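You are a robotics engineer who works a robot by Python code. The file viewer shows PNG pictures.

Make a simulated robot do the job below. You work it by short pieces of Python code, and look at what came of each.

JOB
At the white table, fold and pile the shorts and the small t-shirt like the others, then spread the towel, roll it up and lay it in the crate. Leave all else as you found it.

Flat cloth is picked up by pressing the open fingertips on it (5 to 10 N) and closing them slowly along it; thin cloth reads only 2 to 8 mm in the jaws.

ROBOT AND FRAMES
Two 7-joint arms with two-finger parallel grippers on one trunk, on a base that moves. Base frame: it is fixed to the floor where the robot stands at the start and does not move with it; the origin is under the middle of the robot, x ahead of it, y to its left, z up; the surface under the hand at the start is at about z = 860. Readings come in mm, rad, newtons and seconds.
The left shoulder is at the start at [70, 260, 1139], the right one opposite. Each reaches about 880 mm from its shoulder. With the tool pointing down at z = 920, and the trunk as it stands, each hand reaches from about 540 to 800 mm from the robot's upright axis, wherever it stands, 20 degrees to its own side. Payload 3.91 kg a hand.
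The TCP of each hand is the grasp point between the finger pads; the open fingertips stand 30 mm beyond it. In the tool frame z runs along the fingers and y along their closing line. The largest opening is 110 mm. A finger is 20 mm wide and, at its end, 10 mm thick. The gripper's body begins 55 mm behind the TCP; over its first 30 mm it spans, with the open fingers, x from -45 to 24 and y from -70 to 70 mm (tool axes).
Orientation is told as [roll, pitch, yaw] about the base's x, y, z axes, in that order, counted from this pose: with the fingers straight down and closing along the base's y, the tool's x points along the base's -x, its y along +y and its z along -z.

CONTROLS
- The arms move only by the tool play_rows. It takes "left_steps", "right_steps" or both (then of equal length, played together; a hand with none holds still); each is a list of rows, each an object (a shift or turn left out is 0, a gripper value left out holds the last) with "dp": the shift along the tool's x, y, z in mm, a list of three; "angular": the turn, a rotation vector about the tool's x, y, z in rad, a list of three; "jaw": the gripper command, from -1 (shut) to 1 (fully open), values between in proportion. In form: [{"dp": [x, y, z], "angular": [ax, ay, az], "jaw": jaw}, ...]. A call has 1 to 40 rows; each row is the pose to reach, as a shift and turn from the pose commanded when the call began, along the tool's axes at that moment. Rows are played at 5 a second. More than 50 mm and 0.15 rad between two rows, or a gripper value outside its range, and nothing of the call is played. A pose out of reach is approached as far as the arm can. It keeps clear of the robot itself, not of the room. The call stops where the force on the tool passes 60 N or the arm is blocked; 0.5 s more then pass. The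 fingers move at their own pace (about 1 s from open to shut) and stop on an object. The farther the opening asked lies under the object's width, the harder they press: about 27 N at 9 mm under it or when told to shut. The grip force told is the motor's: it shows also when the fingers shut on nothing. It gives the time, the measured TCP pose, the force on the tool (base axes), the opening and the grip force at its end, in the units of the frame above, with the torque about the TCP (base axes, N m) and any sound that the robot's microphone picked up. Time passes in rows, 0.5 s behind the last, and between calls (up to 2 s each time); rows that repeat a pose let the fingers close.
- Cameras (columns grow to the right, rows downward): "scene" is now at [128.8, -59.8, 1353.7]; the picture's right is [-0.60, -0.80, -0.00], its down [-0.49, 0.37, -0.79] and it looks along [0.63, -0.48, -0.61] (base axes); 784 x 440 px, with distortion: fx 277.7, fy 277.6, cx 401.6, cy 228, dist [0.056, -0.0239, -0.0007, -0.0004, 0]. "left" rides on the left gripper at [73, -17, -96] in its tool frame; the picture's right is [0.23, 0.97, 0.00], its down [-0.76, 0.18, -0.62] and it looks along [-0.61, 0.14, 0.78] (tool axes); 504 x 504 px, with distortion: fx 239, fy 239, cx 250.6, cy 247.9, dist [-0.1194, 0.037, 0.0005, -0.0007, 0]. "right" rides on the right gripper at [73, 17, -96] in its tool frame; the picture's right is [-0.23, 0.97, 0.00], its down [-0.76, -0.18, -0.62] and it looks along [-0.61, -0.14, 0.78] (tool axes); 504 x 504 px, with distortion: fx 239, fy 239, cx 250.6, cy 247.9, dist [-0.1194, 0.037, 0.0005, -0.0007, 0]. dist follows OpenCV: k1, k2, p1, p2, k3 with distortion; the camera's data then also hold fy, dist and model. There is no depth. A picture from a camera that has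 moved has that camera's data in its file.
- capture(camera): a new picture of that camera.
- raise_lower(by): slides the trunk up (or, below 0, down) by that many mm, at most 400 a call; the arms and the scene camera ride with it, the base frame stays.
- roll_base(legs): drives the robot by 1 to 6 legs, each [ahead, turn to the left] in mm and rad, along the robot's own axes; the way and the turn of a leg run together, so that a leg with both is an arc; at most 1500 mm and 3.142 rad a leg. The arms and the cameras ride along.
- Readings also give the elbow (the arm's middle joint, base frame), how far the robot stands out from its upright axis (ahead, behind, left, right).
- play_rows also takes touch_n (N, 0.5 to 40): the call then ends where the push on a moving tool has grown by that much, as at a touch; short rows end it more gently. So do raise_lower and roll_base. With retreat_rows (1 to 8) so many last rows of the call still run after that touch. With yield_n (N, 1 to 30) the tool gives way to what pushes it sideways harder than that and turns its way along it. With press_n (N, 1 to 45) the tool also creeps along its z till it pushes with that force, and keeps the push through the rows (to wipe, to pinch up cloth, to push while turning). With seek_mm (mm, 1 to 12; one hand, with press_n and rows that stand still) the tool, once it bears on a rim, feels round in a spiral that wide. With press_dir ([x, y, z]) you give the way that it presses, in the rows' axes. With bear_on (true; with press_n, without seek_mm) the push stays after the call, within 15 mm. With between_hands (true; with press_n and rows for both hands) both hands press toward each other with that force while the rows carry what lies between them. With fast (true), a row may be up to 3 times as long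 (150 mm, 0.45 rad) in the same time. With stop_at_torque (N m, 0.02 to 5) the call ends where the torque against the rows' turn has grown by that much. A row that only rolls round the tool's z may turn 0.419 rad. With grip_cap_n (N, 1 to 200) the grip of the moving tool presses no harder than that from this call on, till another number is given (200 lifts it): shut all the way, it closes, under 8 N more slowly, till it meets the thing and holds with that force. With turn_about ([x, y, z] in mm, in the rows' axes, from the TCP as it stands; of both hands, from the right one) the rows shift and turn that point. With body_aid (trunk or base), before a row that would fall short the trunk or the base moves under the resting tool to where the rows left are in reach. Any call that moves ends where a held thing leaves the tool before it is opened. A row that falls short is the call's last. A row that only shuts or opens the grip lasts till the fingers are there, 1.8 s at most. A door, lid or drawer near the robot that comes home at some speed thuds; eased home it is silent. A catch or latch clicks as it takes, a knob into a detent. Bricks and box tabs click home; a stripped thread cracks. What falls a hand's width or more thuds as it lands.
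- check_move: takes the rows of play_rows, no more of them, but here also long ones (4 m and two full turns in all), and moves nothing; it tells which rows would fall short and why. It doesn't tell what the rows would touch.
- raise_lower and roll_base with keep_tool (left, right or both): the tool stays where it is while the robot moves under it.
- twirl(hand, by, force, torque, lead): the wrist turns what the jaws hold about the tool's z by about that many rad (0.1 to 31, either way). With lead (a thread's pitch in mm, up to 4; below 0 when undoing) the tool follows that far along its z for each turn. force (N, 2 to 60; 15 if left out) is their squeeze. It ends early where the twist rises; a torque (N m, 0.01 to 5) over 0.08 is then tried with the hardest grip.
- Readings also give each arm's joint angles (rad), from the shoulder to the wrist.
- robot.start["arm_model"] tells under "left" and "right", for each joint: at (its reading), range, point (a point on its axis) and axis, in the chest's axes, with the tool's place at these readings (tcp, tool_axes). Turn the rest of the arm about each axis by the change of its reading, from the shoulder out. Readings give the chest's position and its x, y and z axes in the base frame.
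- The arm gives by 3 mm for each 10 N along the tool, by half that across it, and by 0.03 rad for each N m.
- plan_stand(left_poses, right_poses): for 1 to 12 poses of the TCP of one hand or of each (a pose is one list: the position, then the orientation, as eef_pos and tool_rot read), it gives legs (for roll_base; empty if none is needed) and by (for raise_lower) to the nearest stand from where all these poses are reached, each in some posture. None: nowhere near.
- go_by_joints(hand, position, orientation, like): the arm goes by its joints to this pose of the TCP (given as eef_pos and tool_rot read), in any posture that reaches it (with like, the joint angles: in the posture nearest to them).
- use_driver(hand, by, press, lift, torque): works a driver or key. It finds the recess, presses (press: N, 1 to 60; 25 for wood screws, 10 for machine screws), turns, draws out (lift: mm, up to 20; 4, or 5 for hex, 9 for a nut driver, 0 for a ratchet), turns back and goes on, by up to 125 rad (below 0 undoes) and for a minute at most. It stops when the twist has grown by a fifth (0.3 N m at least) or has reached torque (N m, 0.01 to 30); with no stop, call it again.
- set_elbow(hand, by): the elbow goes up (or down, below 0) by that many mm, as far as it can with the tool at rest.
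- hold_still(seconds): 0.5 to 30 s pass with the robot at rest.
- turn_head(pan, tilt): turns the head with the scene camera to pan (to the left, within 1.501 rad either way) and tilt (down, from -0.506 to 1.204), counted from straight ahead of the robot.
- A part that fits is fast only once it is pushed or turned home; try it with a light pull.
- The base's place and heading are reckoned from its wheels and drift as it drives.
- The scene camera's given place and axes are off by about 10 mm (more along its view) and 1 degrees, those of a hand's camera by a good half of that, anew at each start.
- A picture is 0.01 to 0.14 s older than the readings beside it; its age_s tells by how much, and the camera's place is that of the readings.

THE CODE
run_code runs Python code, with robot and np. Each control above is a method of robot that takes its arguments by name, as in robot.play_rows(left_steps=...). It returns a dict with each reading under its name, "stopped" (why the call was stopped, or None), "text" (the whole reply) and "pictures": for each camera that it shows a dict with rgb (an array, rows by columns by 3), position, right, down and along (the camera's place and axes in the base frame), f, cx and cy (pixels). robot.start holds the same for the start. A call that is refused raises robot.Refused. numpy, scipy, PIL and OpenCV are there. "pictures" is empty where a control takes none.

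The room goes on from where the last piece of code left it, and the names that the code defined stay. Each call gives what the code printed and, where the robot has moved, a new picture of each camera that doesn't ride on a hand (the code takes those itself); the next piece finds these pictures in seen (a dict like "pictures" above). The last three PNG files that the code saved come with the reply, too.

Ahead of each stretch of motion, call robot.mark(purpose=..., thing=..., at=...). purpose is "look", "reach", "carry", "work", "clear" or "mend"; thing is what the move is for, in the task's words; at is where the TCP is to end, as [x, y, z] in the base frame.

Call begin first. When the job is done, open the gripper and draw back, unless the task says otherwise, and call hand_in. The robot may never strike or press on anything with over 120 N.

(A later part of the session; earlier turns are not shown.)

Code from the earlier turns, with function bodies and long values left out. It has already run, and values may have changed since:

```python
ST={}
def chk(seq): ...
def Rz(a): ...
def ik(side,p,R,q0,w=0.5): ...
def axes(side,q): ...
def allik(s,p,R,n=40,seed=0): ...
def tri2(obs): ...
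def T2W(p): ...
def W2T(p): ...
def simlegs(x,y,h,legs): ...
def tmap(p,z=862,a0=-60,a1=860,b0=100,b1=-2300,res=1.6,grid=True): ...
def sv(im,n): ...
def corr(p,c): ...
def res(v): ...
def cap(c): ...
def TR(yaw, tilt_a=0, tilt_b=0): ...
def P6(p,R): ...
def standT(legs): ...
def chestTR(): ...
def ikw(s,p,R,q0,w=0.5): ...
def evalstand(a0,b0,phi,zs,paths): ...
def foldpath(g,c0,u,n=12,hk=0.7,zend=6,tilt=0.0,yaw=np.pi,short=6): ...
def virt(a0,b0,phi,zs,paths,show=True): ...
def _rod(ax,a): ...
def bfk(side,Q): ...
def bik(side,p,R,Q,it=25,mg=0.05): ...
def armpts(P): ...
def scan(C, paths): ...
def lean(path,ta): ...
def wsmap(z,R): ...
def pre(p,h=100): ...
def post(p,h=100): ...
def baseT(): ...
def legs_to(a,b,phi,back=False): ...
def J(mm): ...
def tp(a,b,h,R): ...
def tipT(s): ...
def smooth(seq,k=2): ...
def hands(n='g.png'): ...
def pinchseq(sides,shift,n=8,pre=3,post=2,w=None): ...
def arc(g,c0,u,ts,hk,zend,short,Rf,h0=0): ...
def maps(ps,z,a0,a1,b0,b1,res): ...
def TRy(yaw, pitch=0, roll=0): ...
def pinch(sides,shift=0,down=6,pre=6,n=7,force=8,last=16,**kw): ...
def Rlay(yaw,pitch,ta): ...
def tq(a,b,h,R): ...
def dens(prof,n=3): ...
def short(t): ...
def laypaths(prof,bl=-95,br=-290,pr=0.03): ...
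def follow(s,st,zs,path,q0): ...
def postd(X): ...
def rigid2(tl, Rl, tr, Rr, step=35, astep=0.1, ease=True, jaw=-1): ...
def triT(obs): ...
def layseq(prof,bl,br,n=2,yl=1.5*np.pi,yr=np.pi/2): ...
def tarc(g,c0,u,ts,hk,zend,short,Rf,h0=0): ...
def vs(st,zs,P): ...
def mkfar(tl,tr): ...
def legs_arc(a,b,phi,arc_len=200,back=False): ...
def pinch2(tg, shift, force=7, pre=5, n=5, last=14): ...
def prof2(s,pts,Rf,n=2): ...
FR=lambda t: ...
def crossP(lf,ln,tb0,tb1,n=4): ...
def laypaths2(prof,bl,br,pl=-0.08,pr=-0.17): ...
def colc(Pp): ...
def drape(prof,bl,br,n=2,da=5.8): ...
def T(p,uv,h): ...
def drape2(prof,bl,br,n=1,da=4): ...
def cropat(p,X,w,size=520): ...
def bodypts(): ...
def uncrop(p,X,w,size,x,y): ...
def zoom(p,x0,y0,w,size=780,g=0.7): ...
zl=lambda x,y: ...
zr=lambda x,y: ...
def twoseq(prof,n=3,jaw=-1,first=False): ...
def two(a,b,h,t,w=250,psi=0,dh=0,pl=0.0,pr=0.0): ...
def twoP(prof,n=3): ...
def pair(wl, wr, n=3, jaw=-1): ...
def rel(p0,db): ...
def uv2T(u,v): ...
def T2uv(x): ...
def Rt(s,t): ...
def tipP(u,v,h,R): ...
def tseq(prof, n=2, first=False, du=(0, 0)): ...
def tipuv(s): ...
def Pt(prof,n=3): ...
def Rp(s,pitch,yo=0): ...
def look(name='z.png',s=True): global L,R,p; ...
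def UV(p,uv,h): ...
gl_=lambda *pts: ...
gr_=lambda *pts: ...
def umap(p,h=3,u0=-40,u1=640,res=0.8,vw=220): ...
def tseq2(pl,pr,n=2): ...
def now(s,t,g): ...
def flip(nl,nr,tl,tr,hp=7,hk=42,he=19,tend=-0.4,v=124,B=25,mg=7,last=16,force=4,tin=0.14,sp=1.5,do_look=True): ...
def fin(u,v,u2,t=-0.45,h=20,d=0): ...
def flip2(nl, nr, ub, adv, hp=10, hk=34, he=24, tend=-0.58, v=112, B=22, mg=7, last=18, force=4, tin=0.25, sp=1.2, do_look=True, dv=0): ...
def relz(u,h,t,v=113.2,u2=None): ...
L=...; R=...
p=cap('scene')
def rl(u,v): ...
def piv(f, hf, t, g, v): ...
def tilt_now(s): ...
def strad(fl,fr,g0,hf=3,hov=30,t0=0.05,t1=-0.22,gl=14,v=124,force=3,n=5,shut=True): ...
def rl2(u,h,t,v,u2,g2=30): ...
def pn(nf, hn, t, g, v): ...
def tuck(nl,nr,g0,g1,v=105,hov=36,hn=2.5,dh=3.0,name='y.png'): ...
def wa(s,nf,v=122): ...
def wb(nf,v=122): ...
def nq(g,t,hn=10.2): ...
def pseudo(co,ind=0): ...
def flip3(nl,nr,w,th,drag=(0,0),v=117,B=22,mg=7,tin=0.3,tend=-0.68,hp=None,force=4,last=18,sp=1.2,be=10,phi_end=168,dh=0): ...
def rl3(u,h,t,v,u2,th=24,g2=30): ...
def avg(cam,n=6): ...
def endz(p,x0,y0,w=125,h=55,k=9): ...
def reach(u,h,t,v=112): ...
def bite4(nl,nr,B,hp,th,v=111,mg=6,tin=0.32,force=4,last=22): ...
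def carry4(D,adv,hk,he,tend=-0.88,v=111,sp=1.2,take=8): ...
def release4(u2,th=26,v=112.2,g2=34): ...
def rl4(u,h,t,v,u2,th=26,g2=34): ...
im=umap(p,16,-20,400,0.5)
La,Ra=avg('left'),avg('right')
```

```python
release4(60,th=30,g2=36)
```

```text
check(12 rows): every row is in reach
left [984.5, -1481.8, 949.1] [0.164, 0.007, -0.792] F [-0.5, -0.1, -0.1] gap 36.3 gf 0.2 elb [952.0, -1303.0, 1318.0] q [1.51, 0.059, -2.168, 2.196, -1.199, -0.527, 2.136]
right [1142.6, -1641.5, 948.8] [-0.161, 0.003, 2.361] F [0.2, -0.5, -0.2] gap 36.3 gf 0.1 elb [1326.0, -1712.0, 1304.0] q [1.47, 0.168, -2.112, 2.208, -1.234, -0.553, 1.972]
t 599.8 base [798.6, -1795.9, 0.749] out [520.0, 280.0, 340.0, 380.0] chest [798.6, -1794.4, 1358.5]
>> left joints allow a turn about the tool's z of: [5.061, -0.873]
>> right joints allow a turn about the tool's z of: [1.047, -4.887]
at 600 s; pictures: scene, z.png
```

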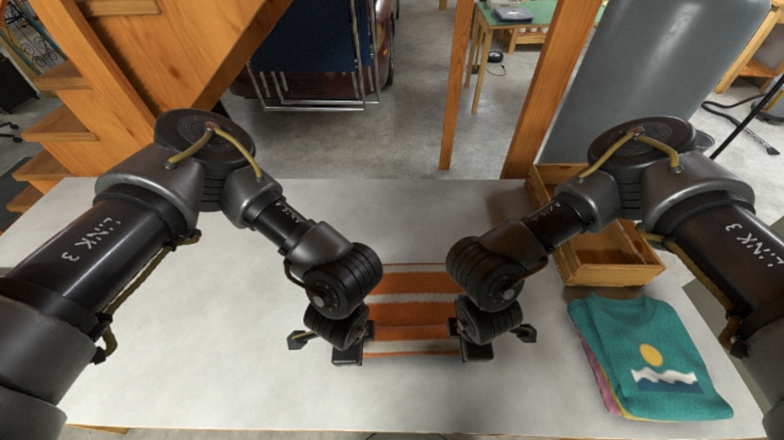

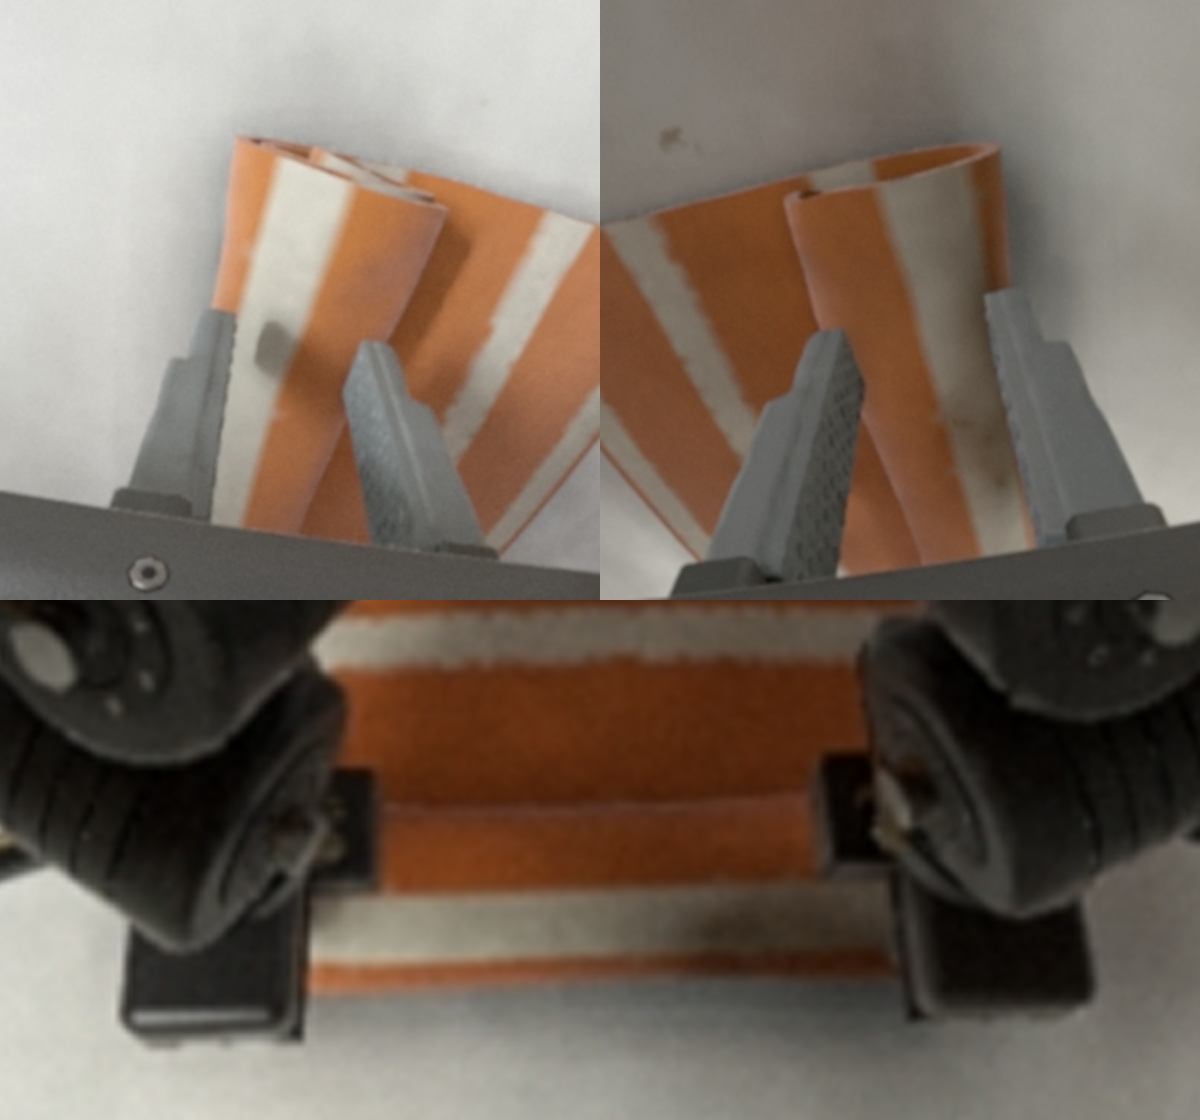

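```python
print('L near',UV(L,gl_((237,140),(215,300)),13),'far',UV(L,gl_((448,208),(392,335),(300,530)),20))
print('R near',UV(R,gr_((1000,148),(1010,285)),13),'far',UV(R,gr_((786,200),(818,327),(925,560)),20))
print('L side',UV(L,gl_((330,152),(480,193),(590,222)),3),'R side',UV(R,gr_((950,142),(760,186),(620,220)),3))
im=umap(p,16,-20,400,0.5); sv(im,'m.png')
print(UV(p,[(410,263),(410,264)],3))
```

```text
L near [[43.0, 162.0], [44.0, 104.0]] far [[121.0, 157.0], [119.0, 102.0], [113.0, -30.0]]
R near [[31.0, -150.0], [34.0, -105.0]] far [[102.0, -150.0], [108.0, -102.0], [101.0, 55.0]]
L side [[77.0, 163.0], [143.0, 162.0], [203.0, 164.0]] R side [[47.0, -153.0], [118.0, -154.0], [185.0, -156.0]]
[[292.0, -7.0], [289.0, -7.0]]
at 600 s; pictures: m.png
```

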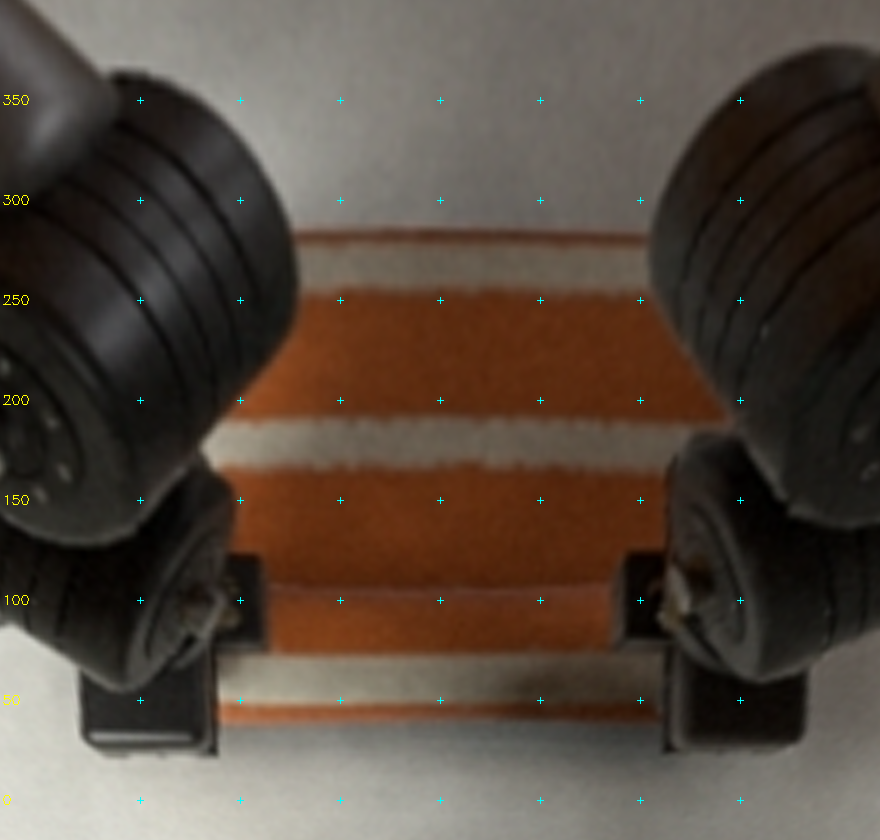

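```python
if bite4(38,37,(33,34),13.5,28,tin=0.34,last=24) and min(ST['left_finger_gap'],ST['right_finger_gap'])>6.5: carry4((66,66),87,46,22)
```

```text
check(6 rows): every row is in reach
left [987.0, -1482.1, 912.1] [0.344, -0.007, -0.791] F [-0.5, -0.7, 3.2] gap 10.8 gf 24.4 elb [974.0, -1339.0, 1279.0] q [1.417, -0.056, -2.304, 2.15, -1.269, -0.785, 2.309]
right [1142.5, -1639.2, 913.2] [-0.34, -0.004, 2.353] F [-1.4, -0.9, 4.3] gap 13.6 gf 25.7 elb [1294.0, -1682.0, 1278.0] q [1.414, 0.045, -2.286, 2.171, -1.227, -0.822, 2.129]
t 603.7 base [798.6, -1795.9, 0.749] out [520.0, 280.0, 330.0, 340.0] chest [797.8, -1795.6, 1357.2]
>> left joints allow a turn about the tool's z of: [5.236, -0.698]
>> right joints allow a turn about the tool's z of: [0.873, -5.061]
[ 67.2 110.3  21.8] [  66.7 -110.4   22.9]
check(16 rows): every row is in reach
left [1024.8, -1442.0, 902.9] [-0.885, 0.007, -0.784] F [0.8, -1.0, 2.2] gap 8.6 gf 18.2 elb [979.0, -1359.0, 1254.0] q [1.351, -0.115, -2.475, 0.948, -1.127, 1.1, 1.04]
right [1182.3, -1601.4, 902.6] [0.887, 0.0, 2.347] F [-1.3, 2.4, 2.0] gap 12.1 gf 21.9 elb [1234.0, -1640.0, 1250.0] q [1.34, -0.164, -2.573, 0.869, -1.178, 1.169, 0.894]
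t 607.4 base [798.6, -1795.9, 0.749] out [620.0, 280.0, 320.0, 330.0] chest [798.1, -1795.5, 1359.4]
>> left joints allow a turn about the tool's z of: [4.189, -2.269]
>> right joints allow a turn about the tool's z of: [2.269, -3.84]
[ 88.9 112.4  21.8] [  88.3 -111.6   21.6]
at 607 s; pictures: scene, y.png, z.png
```

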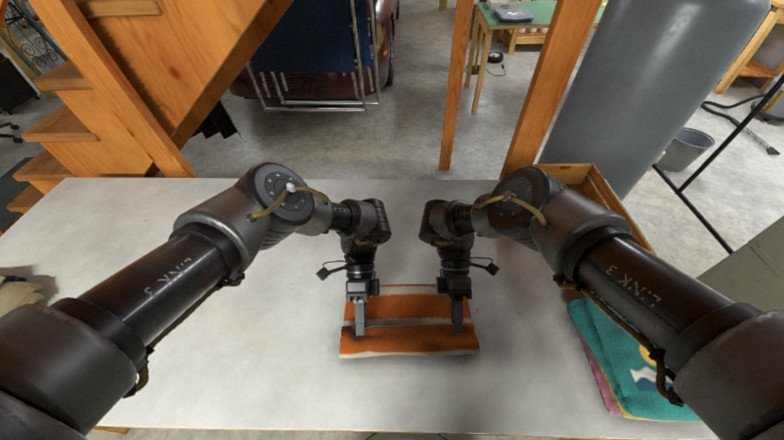

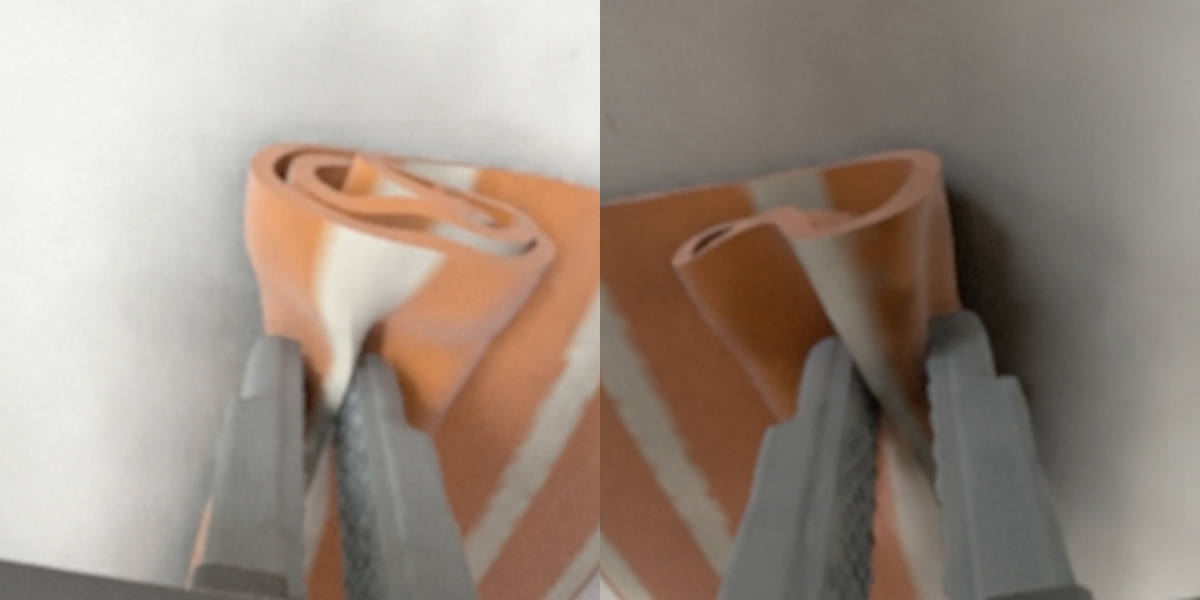

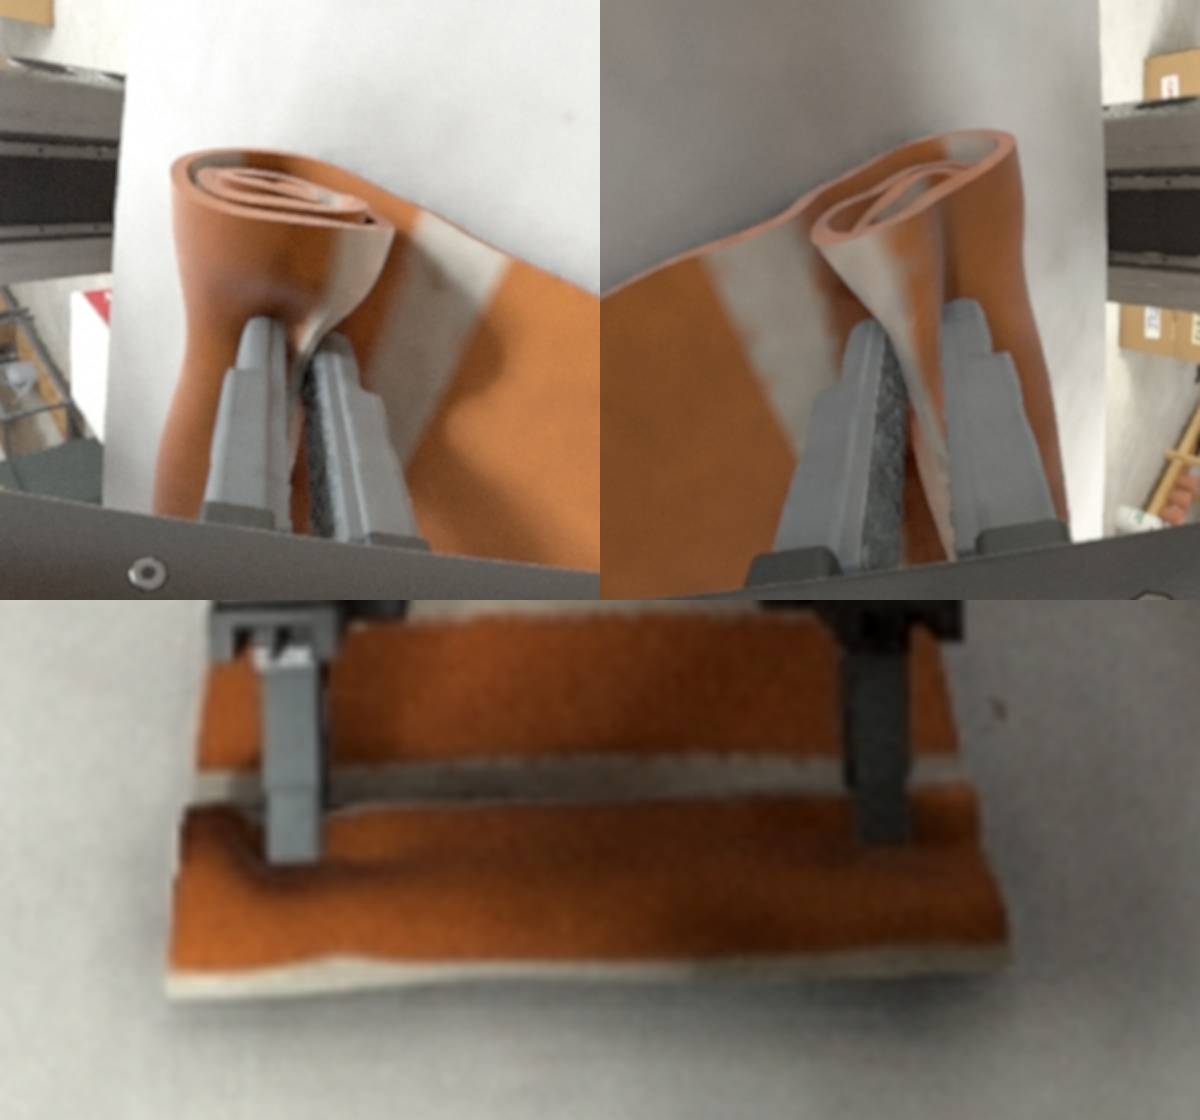

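```python
La,Ra=avg('left'),avg('right')
sv(np.vstack([endz(La,188,105,130,60,8),endz(Ra,182,97,130,70,8)]),'y.png')
im=umap(p,16,-20,300,0.5); sv(im,'m.png')
```

```text
at 607 s; pictures: y.png, m.png
```

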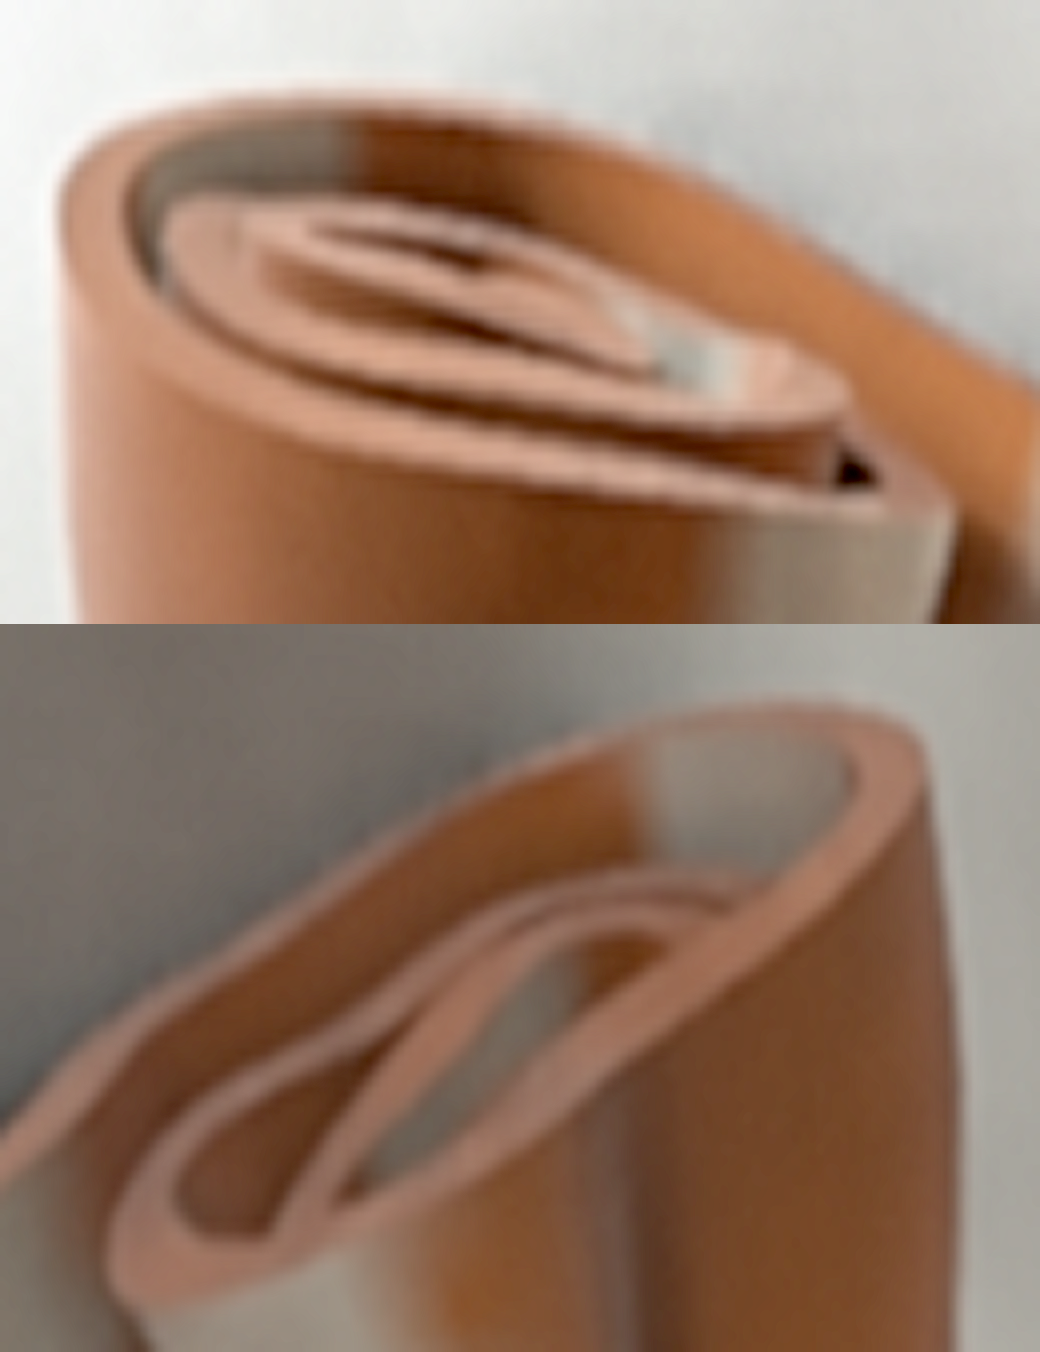

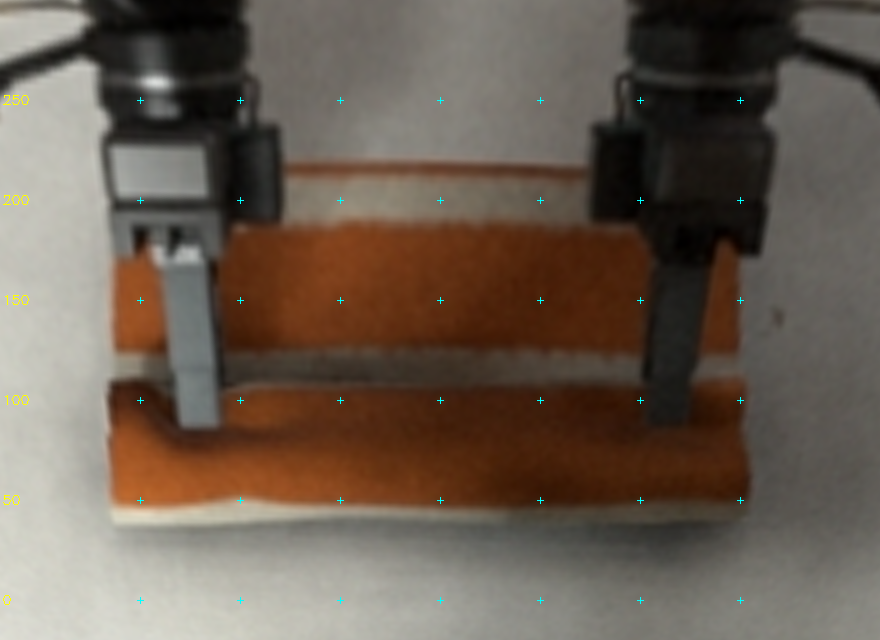

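```python
def rl4(u,h,t,v,u2,th=26,g2=34): return [(u,h,t,0,v),(u+2,h+2,t+0.02,20,v),(u+7,h+5,t+0.08,26,v),(u+19,h+15,t+0.28,30,v),(u+19,th+20,t+0.54,33,v),(0.5*(u+12+u2),th+28,t+0.79,g2,v),(u2,th+29,min(0.16,t+1.04),g2,v-1)]
release4(60,th=33,g2=38)
```

```text
check(12 rows): every row is in reach
left [984.8, -1482.4, 952.8] [0.152, -0.004, -0.791] F [-0.4, -0.4, 0.2] gap 38.7 gf 0.2 elb [952.0, -1301.0, 1326.0] q [1.538, 0.063, -2.178, 2.208, -1.161, -0.508, 2.128]
right [1142.5, -1641.4, 952.0] [-0.157, 0.002, 2.358] F [0.1, -0.2, -0.2] gap 38.7 gf 0.1 elb [1324.0, -1707.0, 1316.0] q [1.508, 0.154, -2.14, 2.218, -1.196, -0.532, 1.984]
t 611.0 base [798.6, -1795.9, 0.749] out [520.0, 280.0, 340.0, 370.0] chest [798.3, -1795.1, 1355.9]
>> left joints allow a turn about the tool's z of: [5.061, -0.873]
>> right joints allow a turn about the tool's z of: [1.047, -4.887]
at 611 s; pictures: scene, z.png
```

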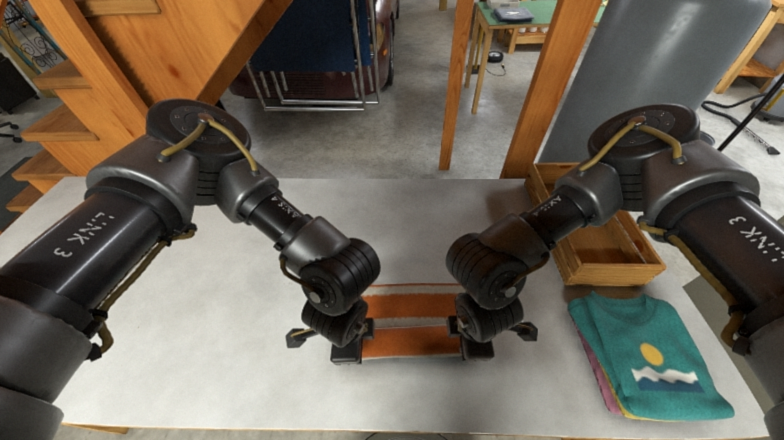

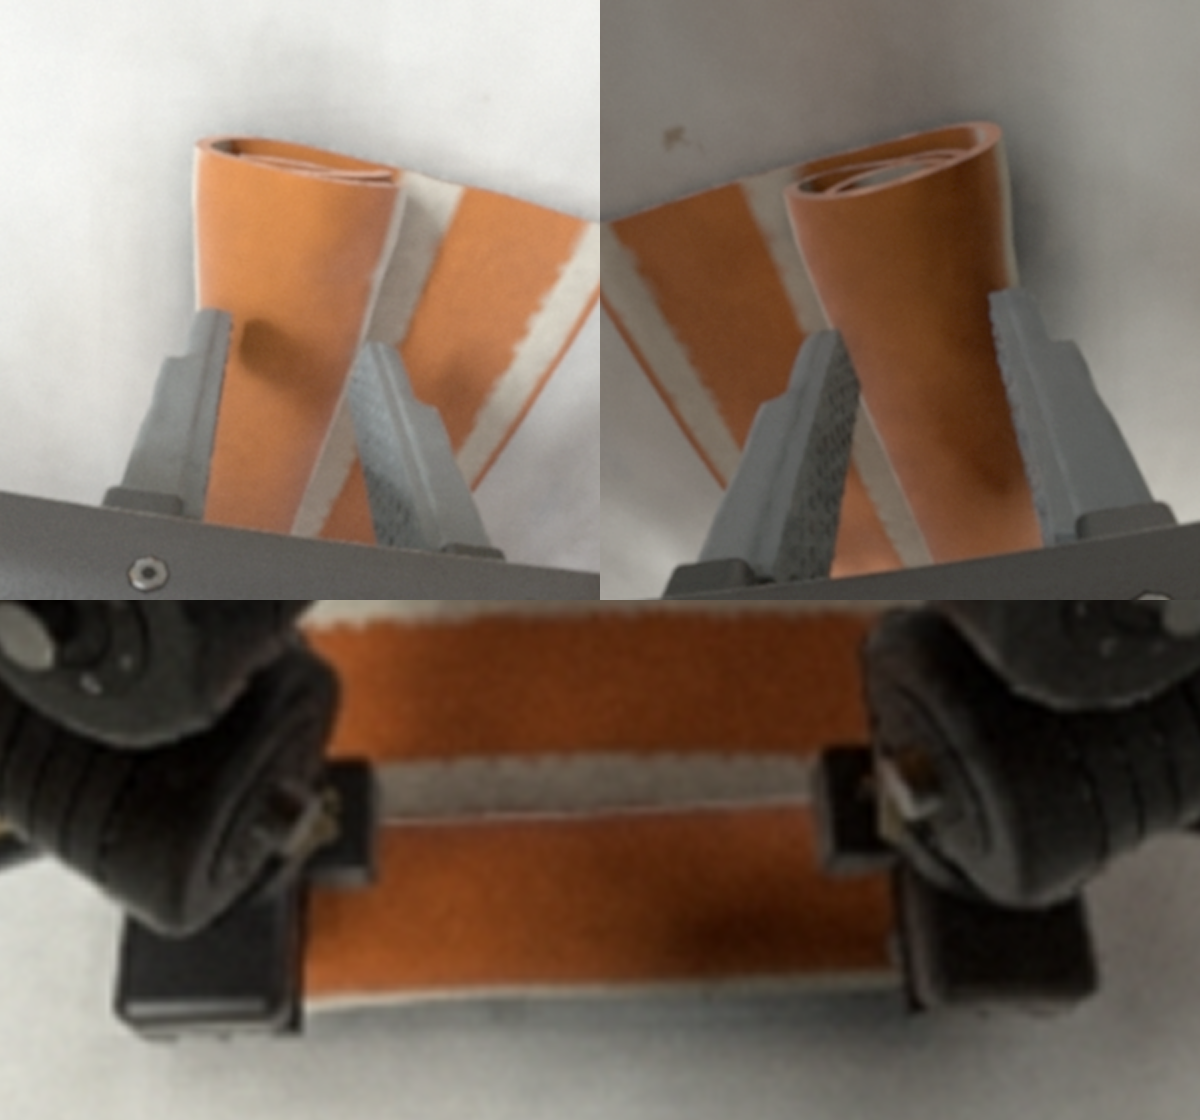

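```python
print('L near',UV(L,gl_((195,148),(197,300)),14),'far',UV(L,gl_((404,182),(366,335),(297,530)),21))
print('R near',UV(R,gr_((1002,135),(1018,280)),14),'far',UV(R,gr_((785,195),(829,327),(931,560)),21))
print('L hem',UV(L,gl_((598,295),(475,485)),3),'R hem',UV(R,gr_((602,312),(725,490)),3))
im=umap(p,16,-20,300,0.5); sv(im,'m.png')
```

```text
L near [[29.0, 155.0], [37.0, 100.0]] far [[101.0, 160.0], [108.0, 98.0], [112.0, -36.0]]
R near [[29.0, -153.0], [31.0, -105.0]] far [[102.0, -151.0], [104.0, -100.0], [99.0, 59.0]]
L hem [[232.0, 131.0], [234.0, -10.0]] R hem [[227.0, -119.0], [227.0, 10.0]]
at 611 s; pictures: m.png
```

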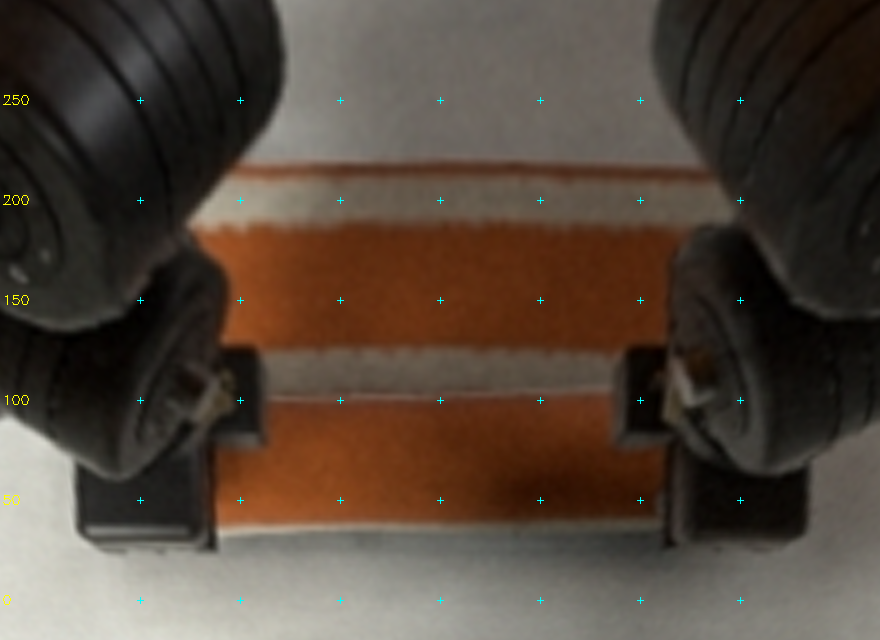

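```python
if bite4(31,33,(35,35),15.5,31,tin=0.35,last=26) and min(ST['left_finger_gap'],ST['right_finger_gap'])>6.5: carry4((63,65),(91,90),48,24)
```

```text
check(6 rows): every row is in reach
left [983.8, -1485.4, 915.9] [0.353, 0.0, -0.791] F [0.5, -2.0, 3.5] gap 14.5 gf 25.4 elb [982.0, -1349.0, 1284.0] q [1.428, -0.094, -2.327, 2.169, -1.285, -0.785, 2.375]
right [1139.9, -1642.2, 915.6] [-0.351, 0.0, 2.355] F [-1.2, -0.9, 4.4] gap 14.3 gf 25.1 elb [1284.0, -1670.0, 1286.0] q [1.435, 0.0, -2.332, 2.189, -1.215, -0.833, 2.189]
t 615.1 base [798.6, -1795.9, 0.749] out [520.0, 280.0, 320.0, 330.0] chest [797.9, -1795.9, 1358.2]
>> left joints allow a turn about the tool's z of: [5.411, -0.524]
>> right joints allow a turn about the tool's z of: [0.873, -5.236]
[ 62.9 110.4  25.7] [  63.  -110.8   25.4]
check(16 rows): every row is in reach
left [1025.9, -1440.7, 904.9] [-0.88, 0.002, -0.787] F [-0.4, -1.5, 2.4] gap 12.8 gf 20.5 elb [979.0, -1356.0, 1255.0] q [1.358, -0.108, -2.463, 0.955, -1.138, 1.091, 1.03]
right [1183.5, -1601.9, 905.2] [0.88, 0.0, 2.344] F [-0.7, 0.6, 2.6] gap 12.5 gf 20.4 elb [1241.0, -1643.0, 1256.0] q [1.363, -0.143, -2.552, 0.916, -1.152, 1.143, 0.934]
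t 619.4 base [798.6, -1795.9, 0.749] out [620.0, 280.0, 320.0, 320.0] chest [798.0, -1795.7, 1357.8]
>> left joints allow a turn about the tool's z of: [4.189, -2.269]
>> right joints allow a turn about the tool's z of: [2.269, -3.84]
[ 90.7 112.5  23.8] [  88.9 -112.7   24.1]
at 619 s; pictures: scene, y.png, z.png
```

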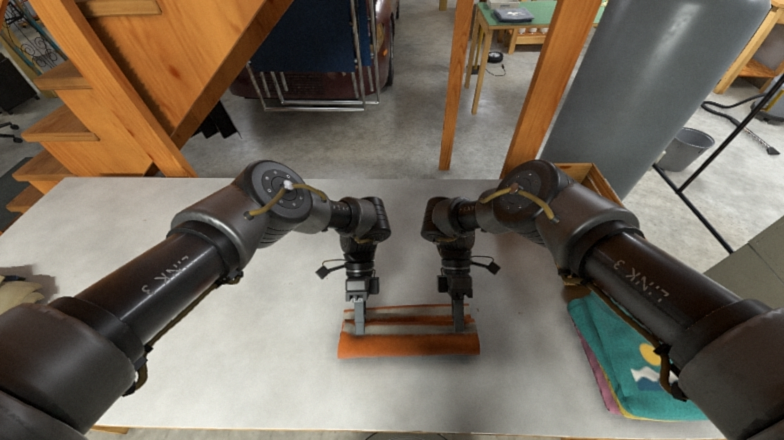

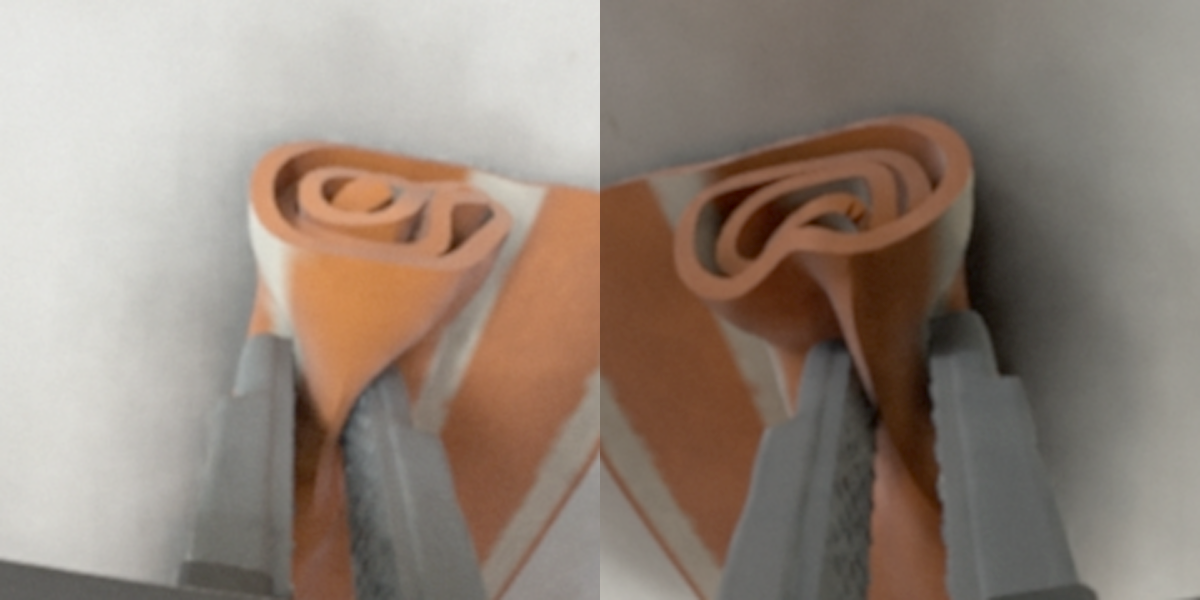

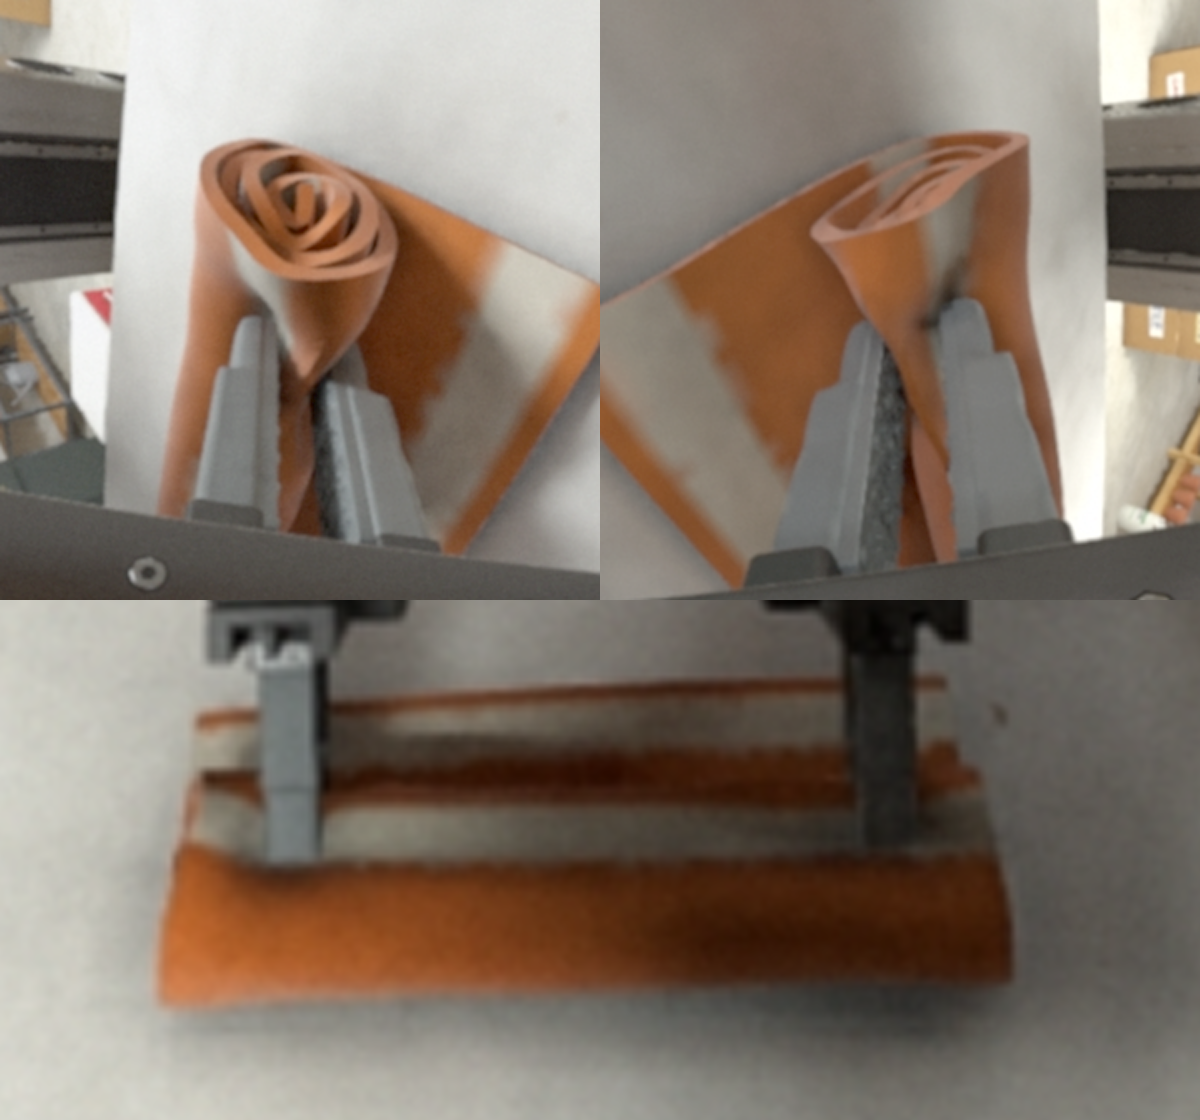

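```python
def rl4(u,h,t,v,u2,th=26,g2=34): return [(u,h,t,0,v),(u+5,h+1,t+0.02,20,v),(u+11,h+4,t+0.08,27,v),(u+23,h+15,t+0.28,31,v),(u+22,th+20,t+0.54,34,v),(0.5*(u+14+u2),th+28,t+0.79,g2,v),(u2,th+29,min(0.16,t+1.04),g2,v-1)]
release4(58,th=36,g2=40)
```

```text
check(12 rows): every row is in reach
left [983.6, -1483.4, 954.8] [0.162, 0.0, -0.789] F [-0.6, 0.0, -0.1] gap 39.6 gf 0.0 elb [952.9, -1302.0, 1323.0] q [1.525, 0.059, -2.164, 2.217, -1.196, -0.52, 2.157]
right [1141.2, -1641.3, 955.2] [-0.162, 0.0, 2.362] F [0.4, -0.4, -0.2] gap 39.6 gf 0.1 elb [1321.0, -1702.0, 1323.0] q [1.525, 0.138, -2.162, 2.227, -1.175, -0.538, 2.0]
t 622.5 base [798.6, -1795.9, 0.749] out [520.0, 280.0, 340.0, 370.0] chest [798.7, -1794.6, 1357.7]
>> left joints allow a turn about the tool's z of: [5.061, -0.873]
>> right joints allow a turn about the tool's z of: [0.873, -5.061]
at 623 s; pictures: scene, z.png
```

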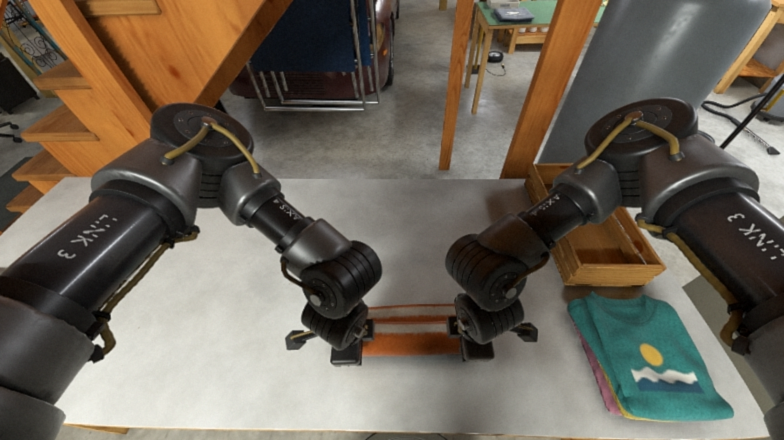

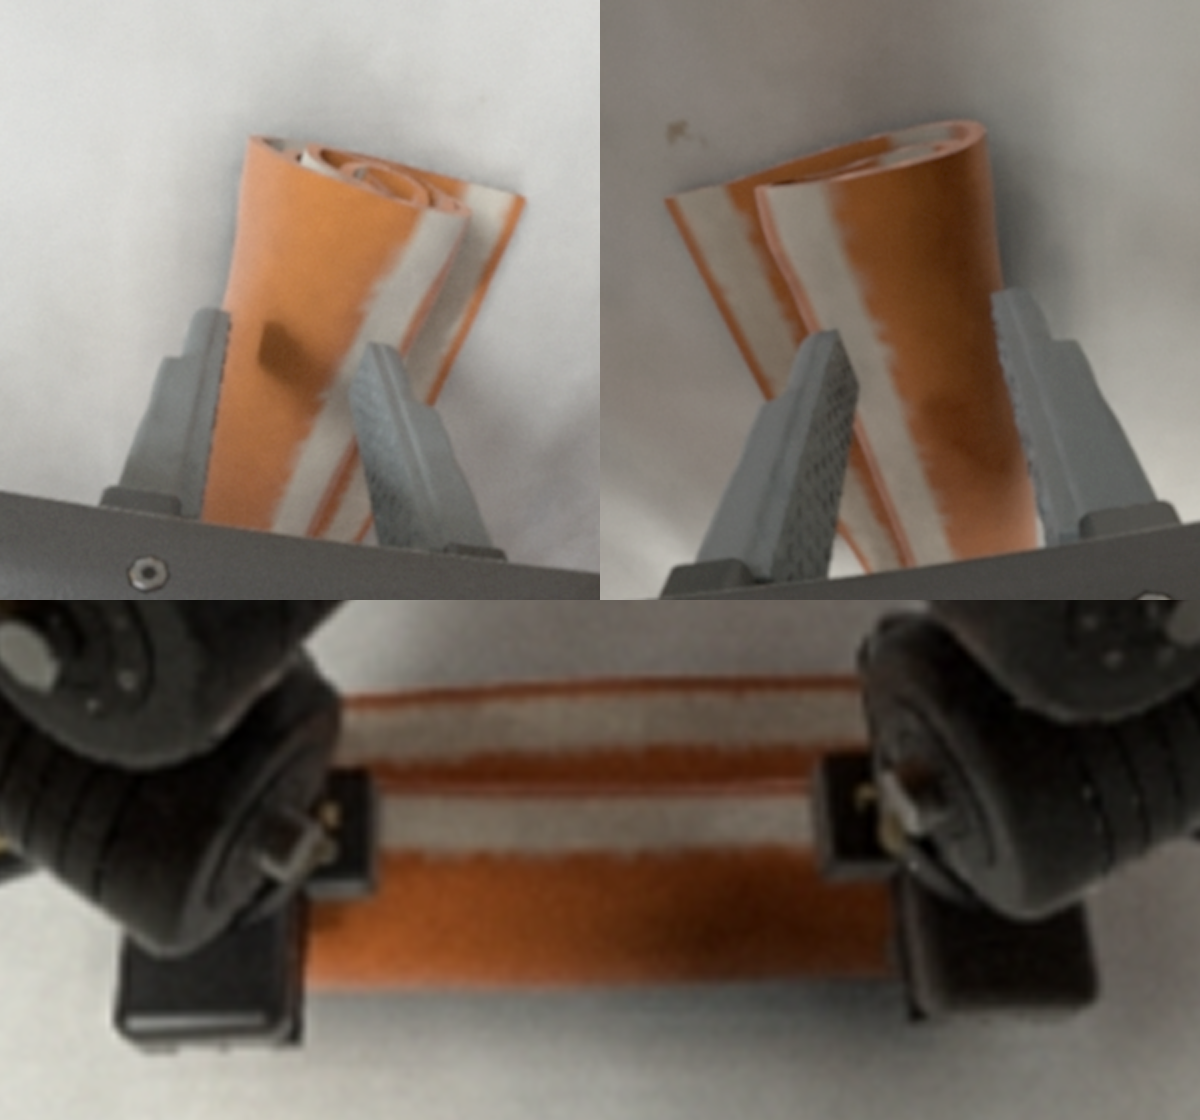

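```python
print('L near',UV(L,gl_((249,140),(225,300),(203,510)),15),'far',UV(L,gl_((471,212),(425,320),(320,535)),22))
print('R near',UV(R,gr_((986,135),(1001,280),(1036,530)),15),'far',UV(R,gr_((756,190),(805,327),(905,565)),22))
print('L hem',UV(L,gl_((526,198),(436,398),(362,540)),3),'R hem',UV(R,gr_((666,200),(766,398),(865,572)),3))
im=umap(p,16,-20,300,0.5); sv(im,'m.png')
La,Ra=avg('left'),avg('right')
sv(np.vstack([endz(La,225,95,150,60,7),endz(Ra,150,90,150,60,7)]),'y.png')
```

```text
L near [[45.0, 161.0], [47.0, 102.0], [55.0, -29.0]] far [[131.0, 156.0], [132.0, 109.0], [129.0, -42.0]]
R near [[34.0, -152.0], [36.0, -103.0], [35.0, 46.0]] far [[112.0, -153.0], [115.0, -99.0], [117.0, 70.0]]
L hem [[167.0, 164.0], [172.0, 56.0], [175.0, -73.0]] R hem [[164.0, -156.0], [165.0, -53.0], [162.0, 110.0]]
at 623 s; pictures: m.png, y.png
```

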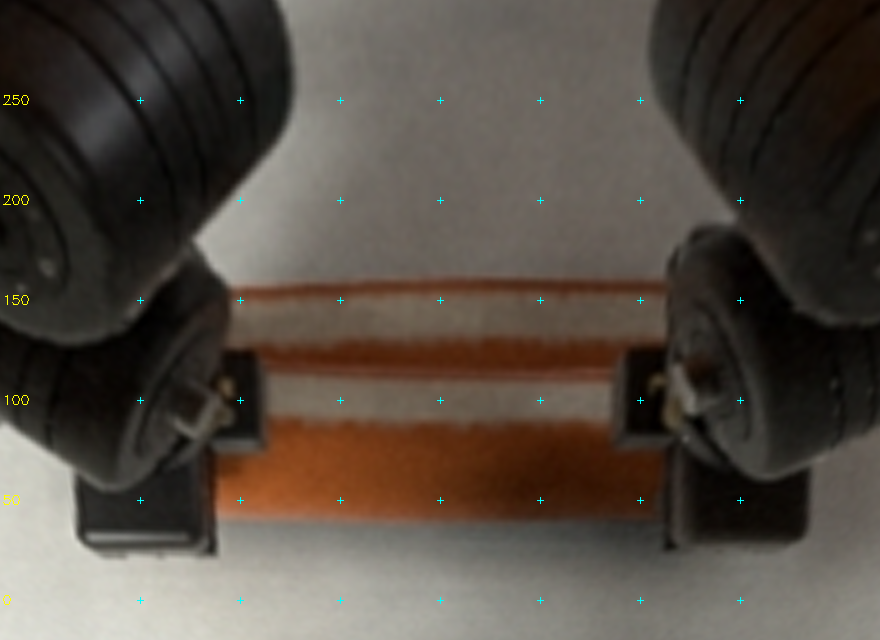

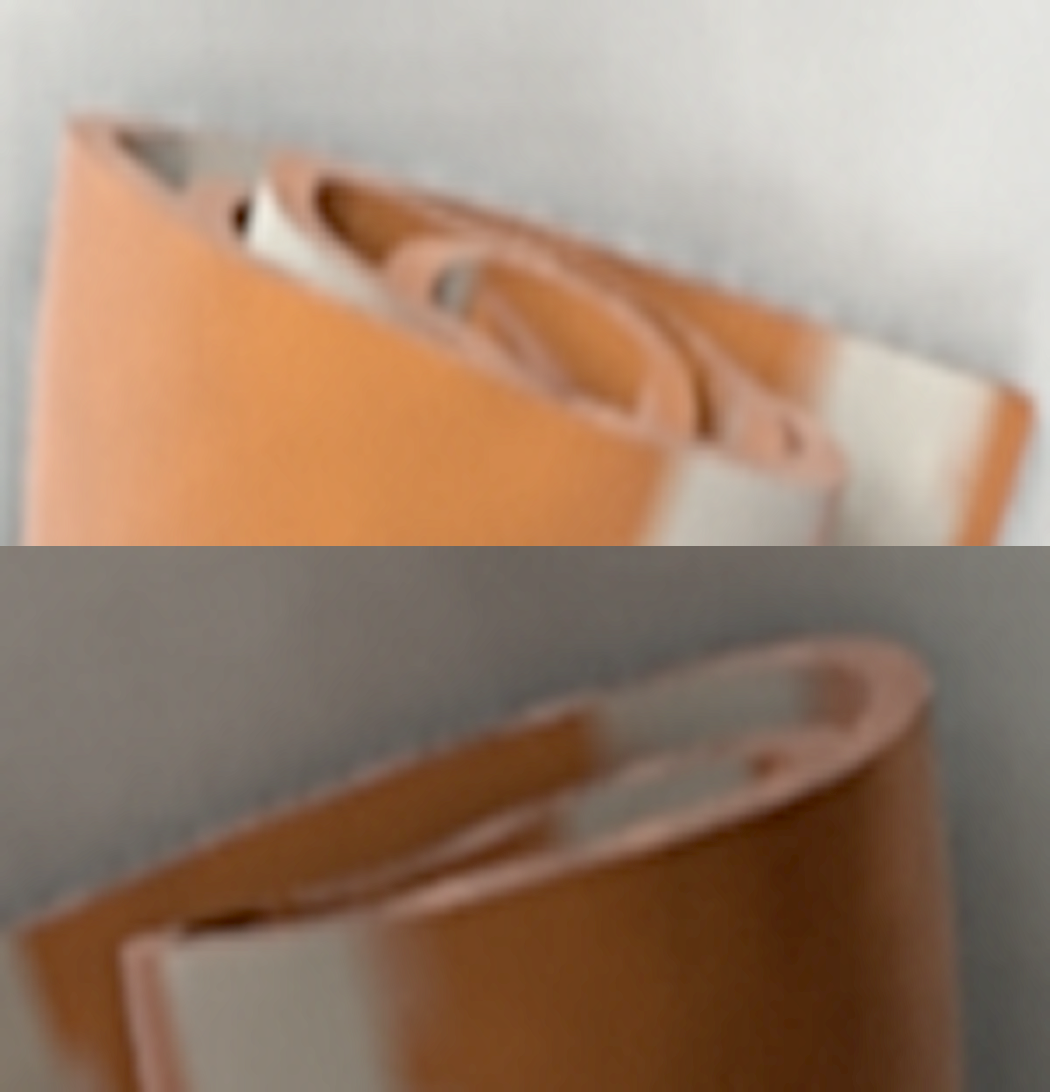

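```python
if bite4(42,38,(38,37),17.5,34,tin=0.36,last=28) and min(ST['left_finger_gap'],ST['right_finger_gap'])>6.5: carry4((80,75),(95,95),51,26)
```

```text
check(6 rows): every row is in reach
left [992.9, -1475.9, 917.3] [0.36, 0.003, -0.791] F [-0.3, -2.1, 2.1] gap 12.3 gf 26.6 elb [983.0, -1346.0, 1297.0] q [1.466, -0.089, -2.351, 2.147, -1.213, -0.768, 2.313]
right [1145.0, -1636.9, 917.0] [-0.358, 0.005, 2.351] F [-1.0, -0.5, 3.2] gap 14.3 gf 26.9 elb [1287.0, -1672.0, 1288.0] q [1.44, 0.01, -2.32, 2.175, -1.216, -0.822, 2.168]
t 626.7 base [798.6, -1795.9, 0.749] out [520.0, 280.0, 320.0, 330.0] chest [798.0, -1795.7, 1358.1]
>> left joints allow a turn about the tool's z of: [5.236, -0.698]
>> right joints allow a turn about the tool's z of: [0.873, -5.061]
[ 76.2 110.8  27.2] [  70.6 -110.8   26.9]
check(16 rows): every row is in reach
left [1026.6, -1440.2, 907.7] [-0.881, -0.005, -0.784] F [0.1, -1.1, 4.9] gap 11.0 gf 22.5 elb [978.0, -1353.0, 1260.0] q [1.37, -0.103, -2.471, 0.974, -1.101, 1.1, 1.058]
right [1184.7, -1598.7, 907.6] [0.88, -0.007, 2.349] F [-1.9, 1.5, 3.0] gap 12.3 gf 21.2 elb [1237.0, -1640.0, 1255.0] q [1.358, -0.159, -2.566, 0.885, -1.173, 1.166, 0.897]
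t 630.5 base [798.6, -1795.9, 0.749] out [630.0, 280.0, 320.0, 320.0] chest [797.8, -1795.7, 1358.4]
>> left joints allow a turn about the tool's z of: [4.189, -2.269]
>> right joints allow a turn about the tool's z of: [2.269, -3.84]
[ 91.6 112.1  26.6] [  92.  -111.3   26.4]
at 631 s; pictures: scene, y.png, z.png
```

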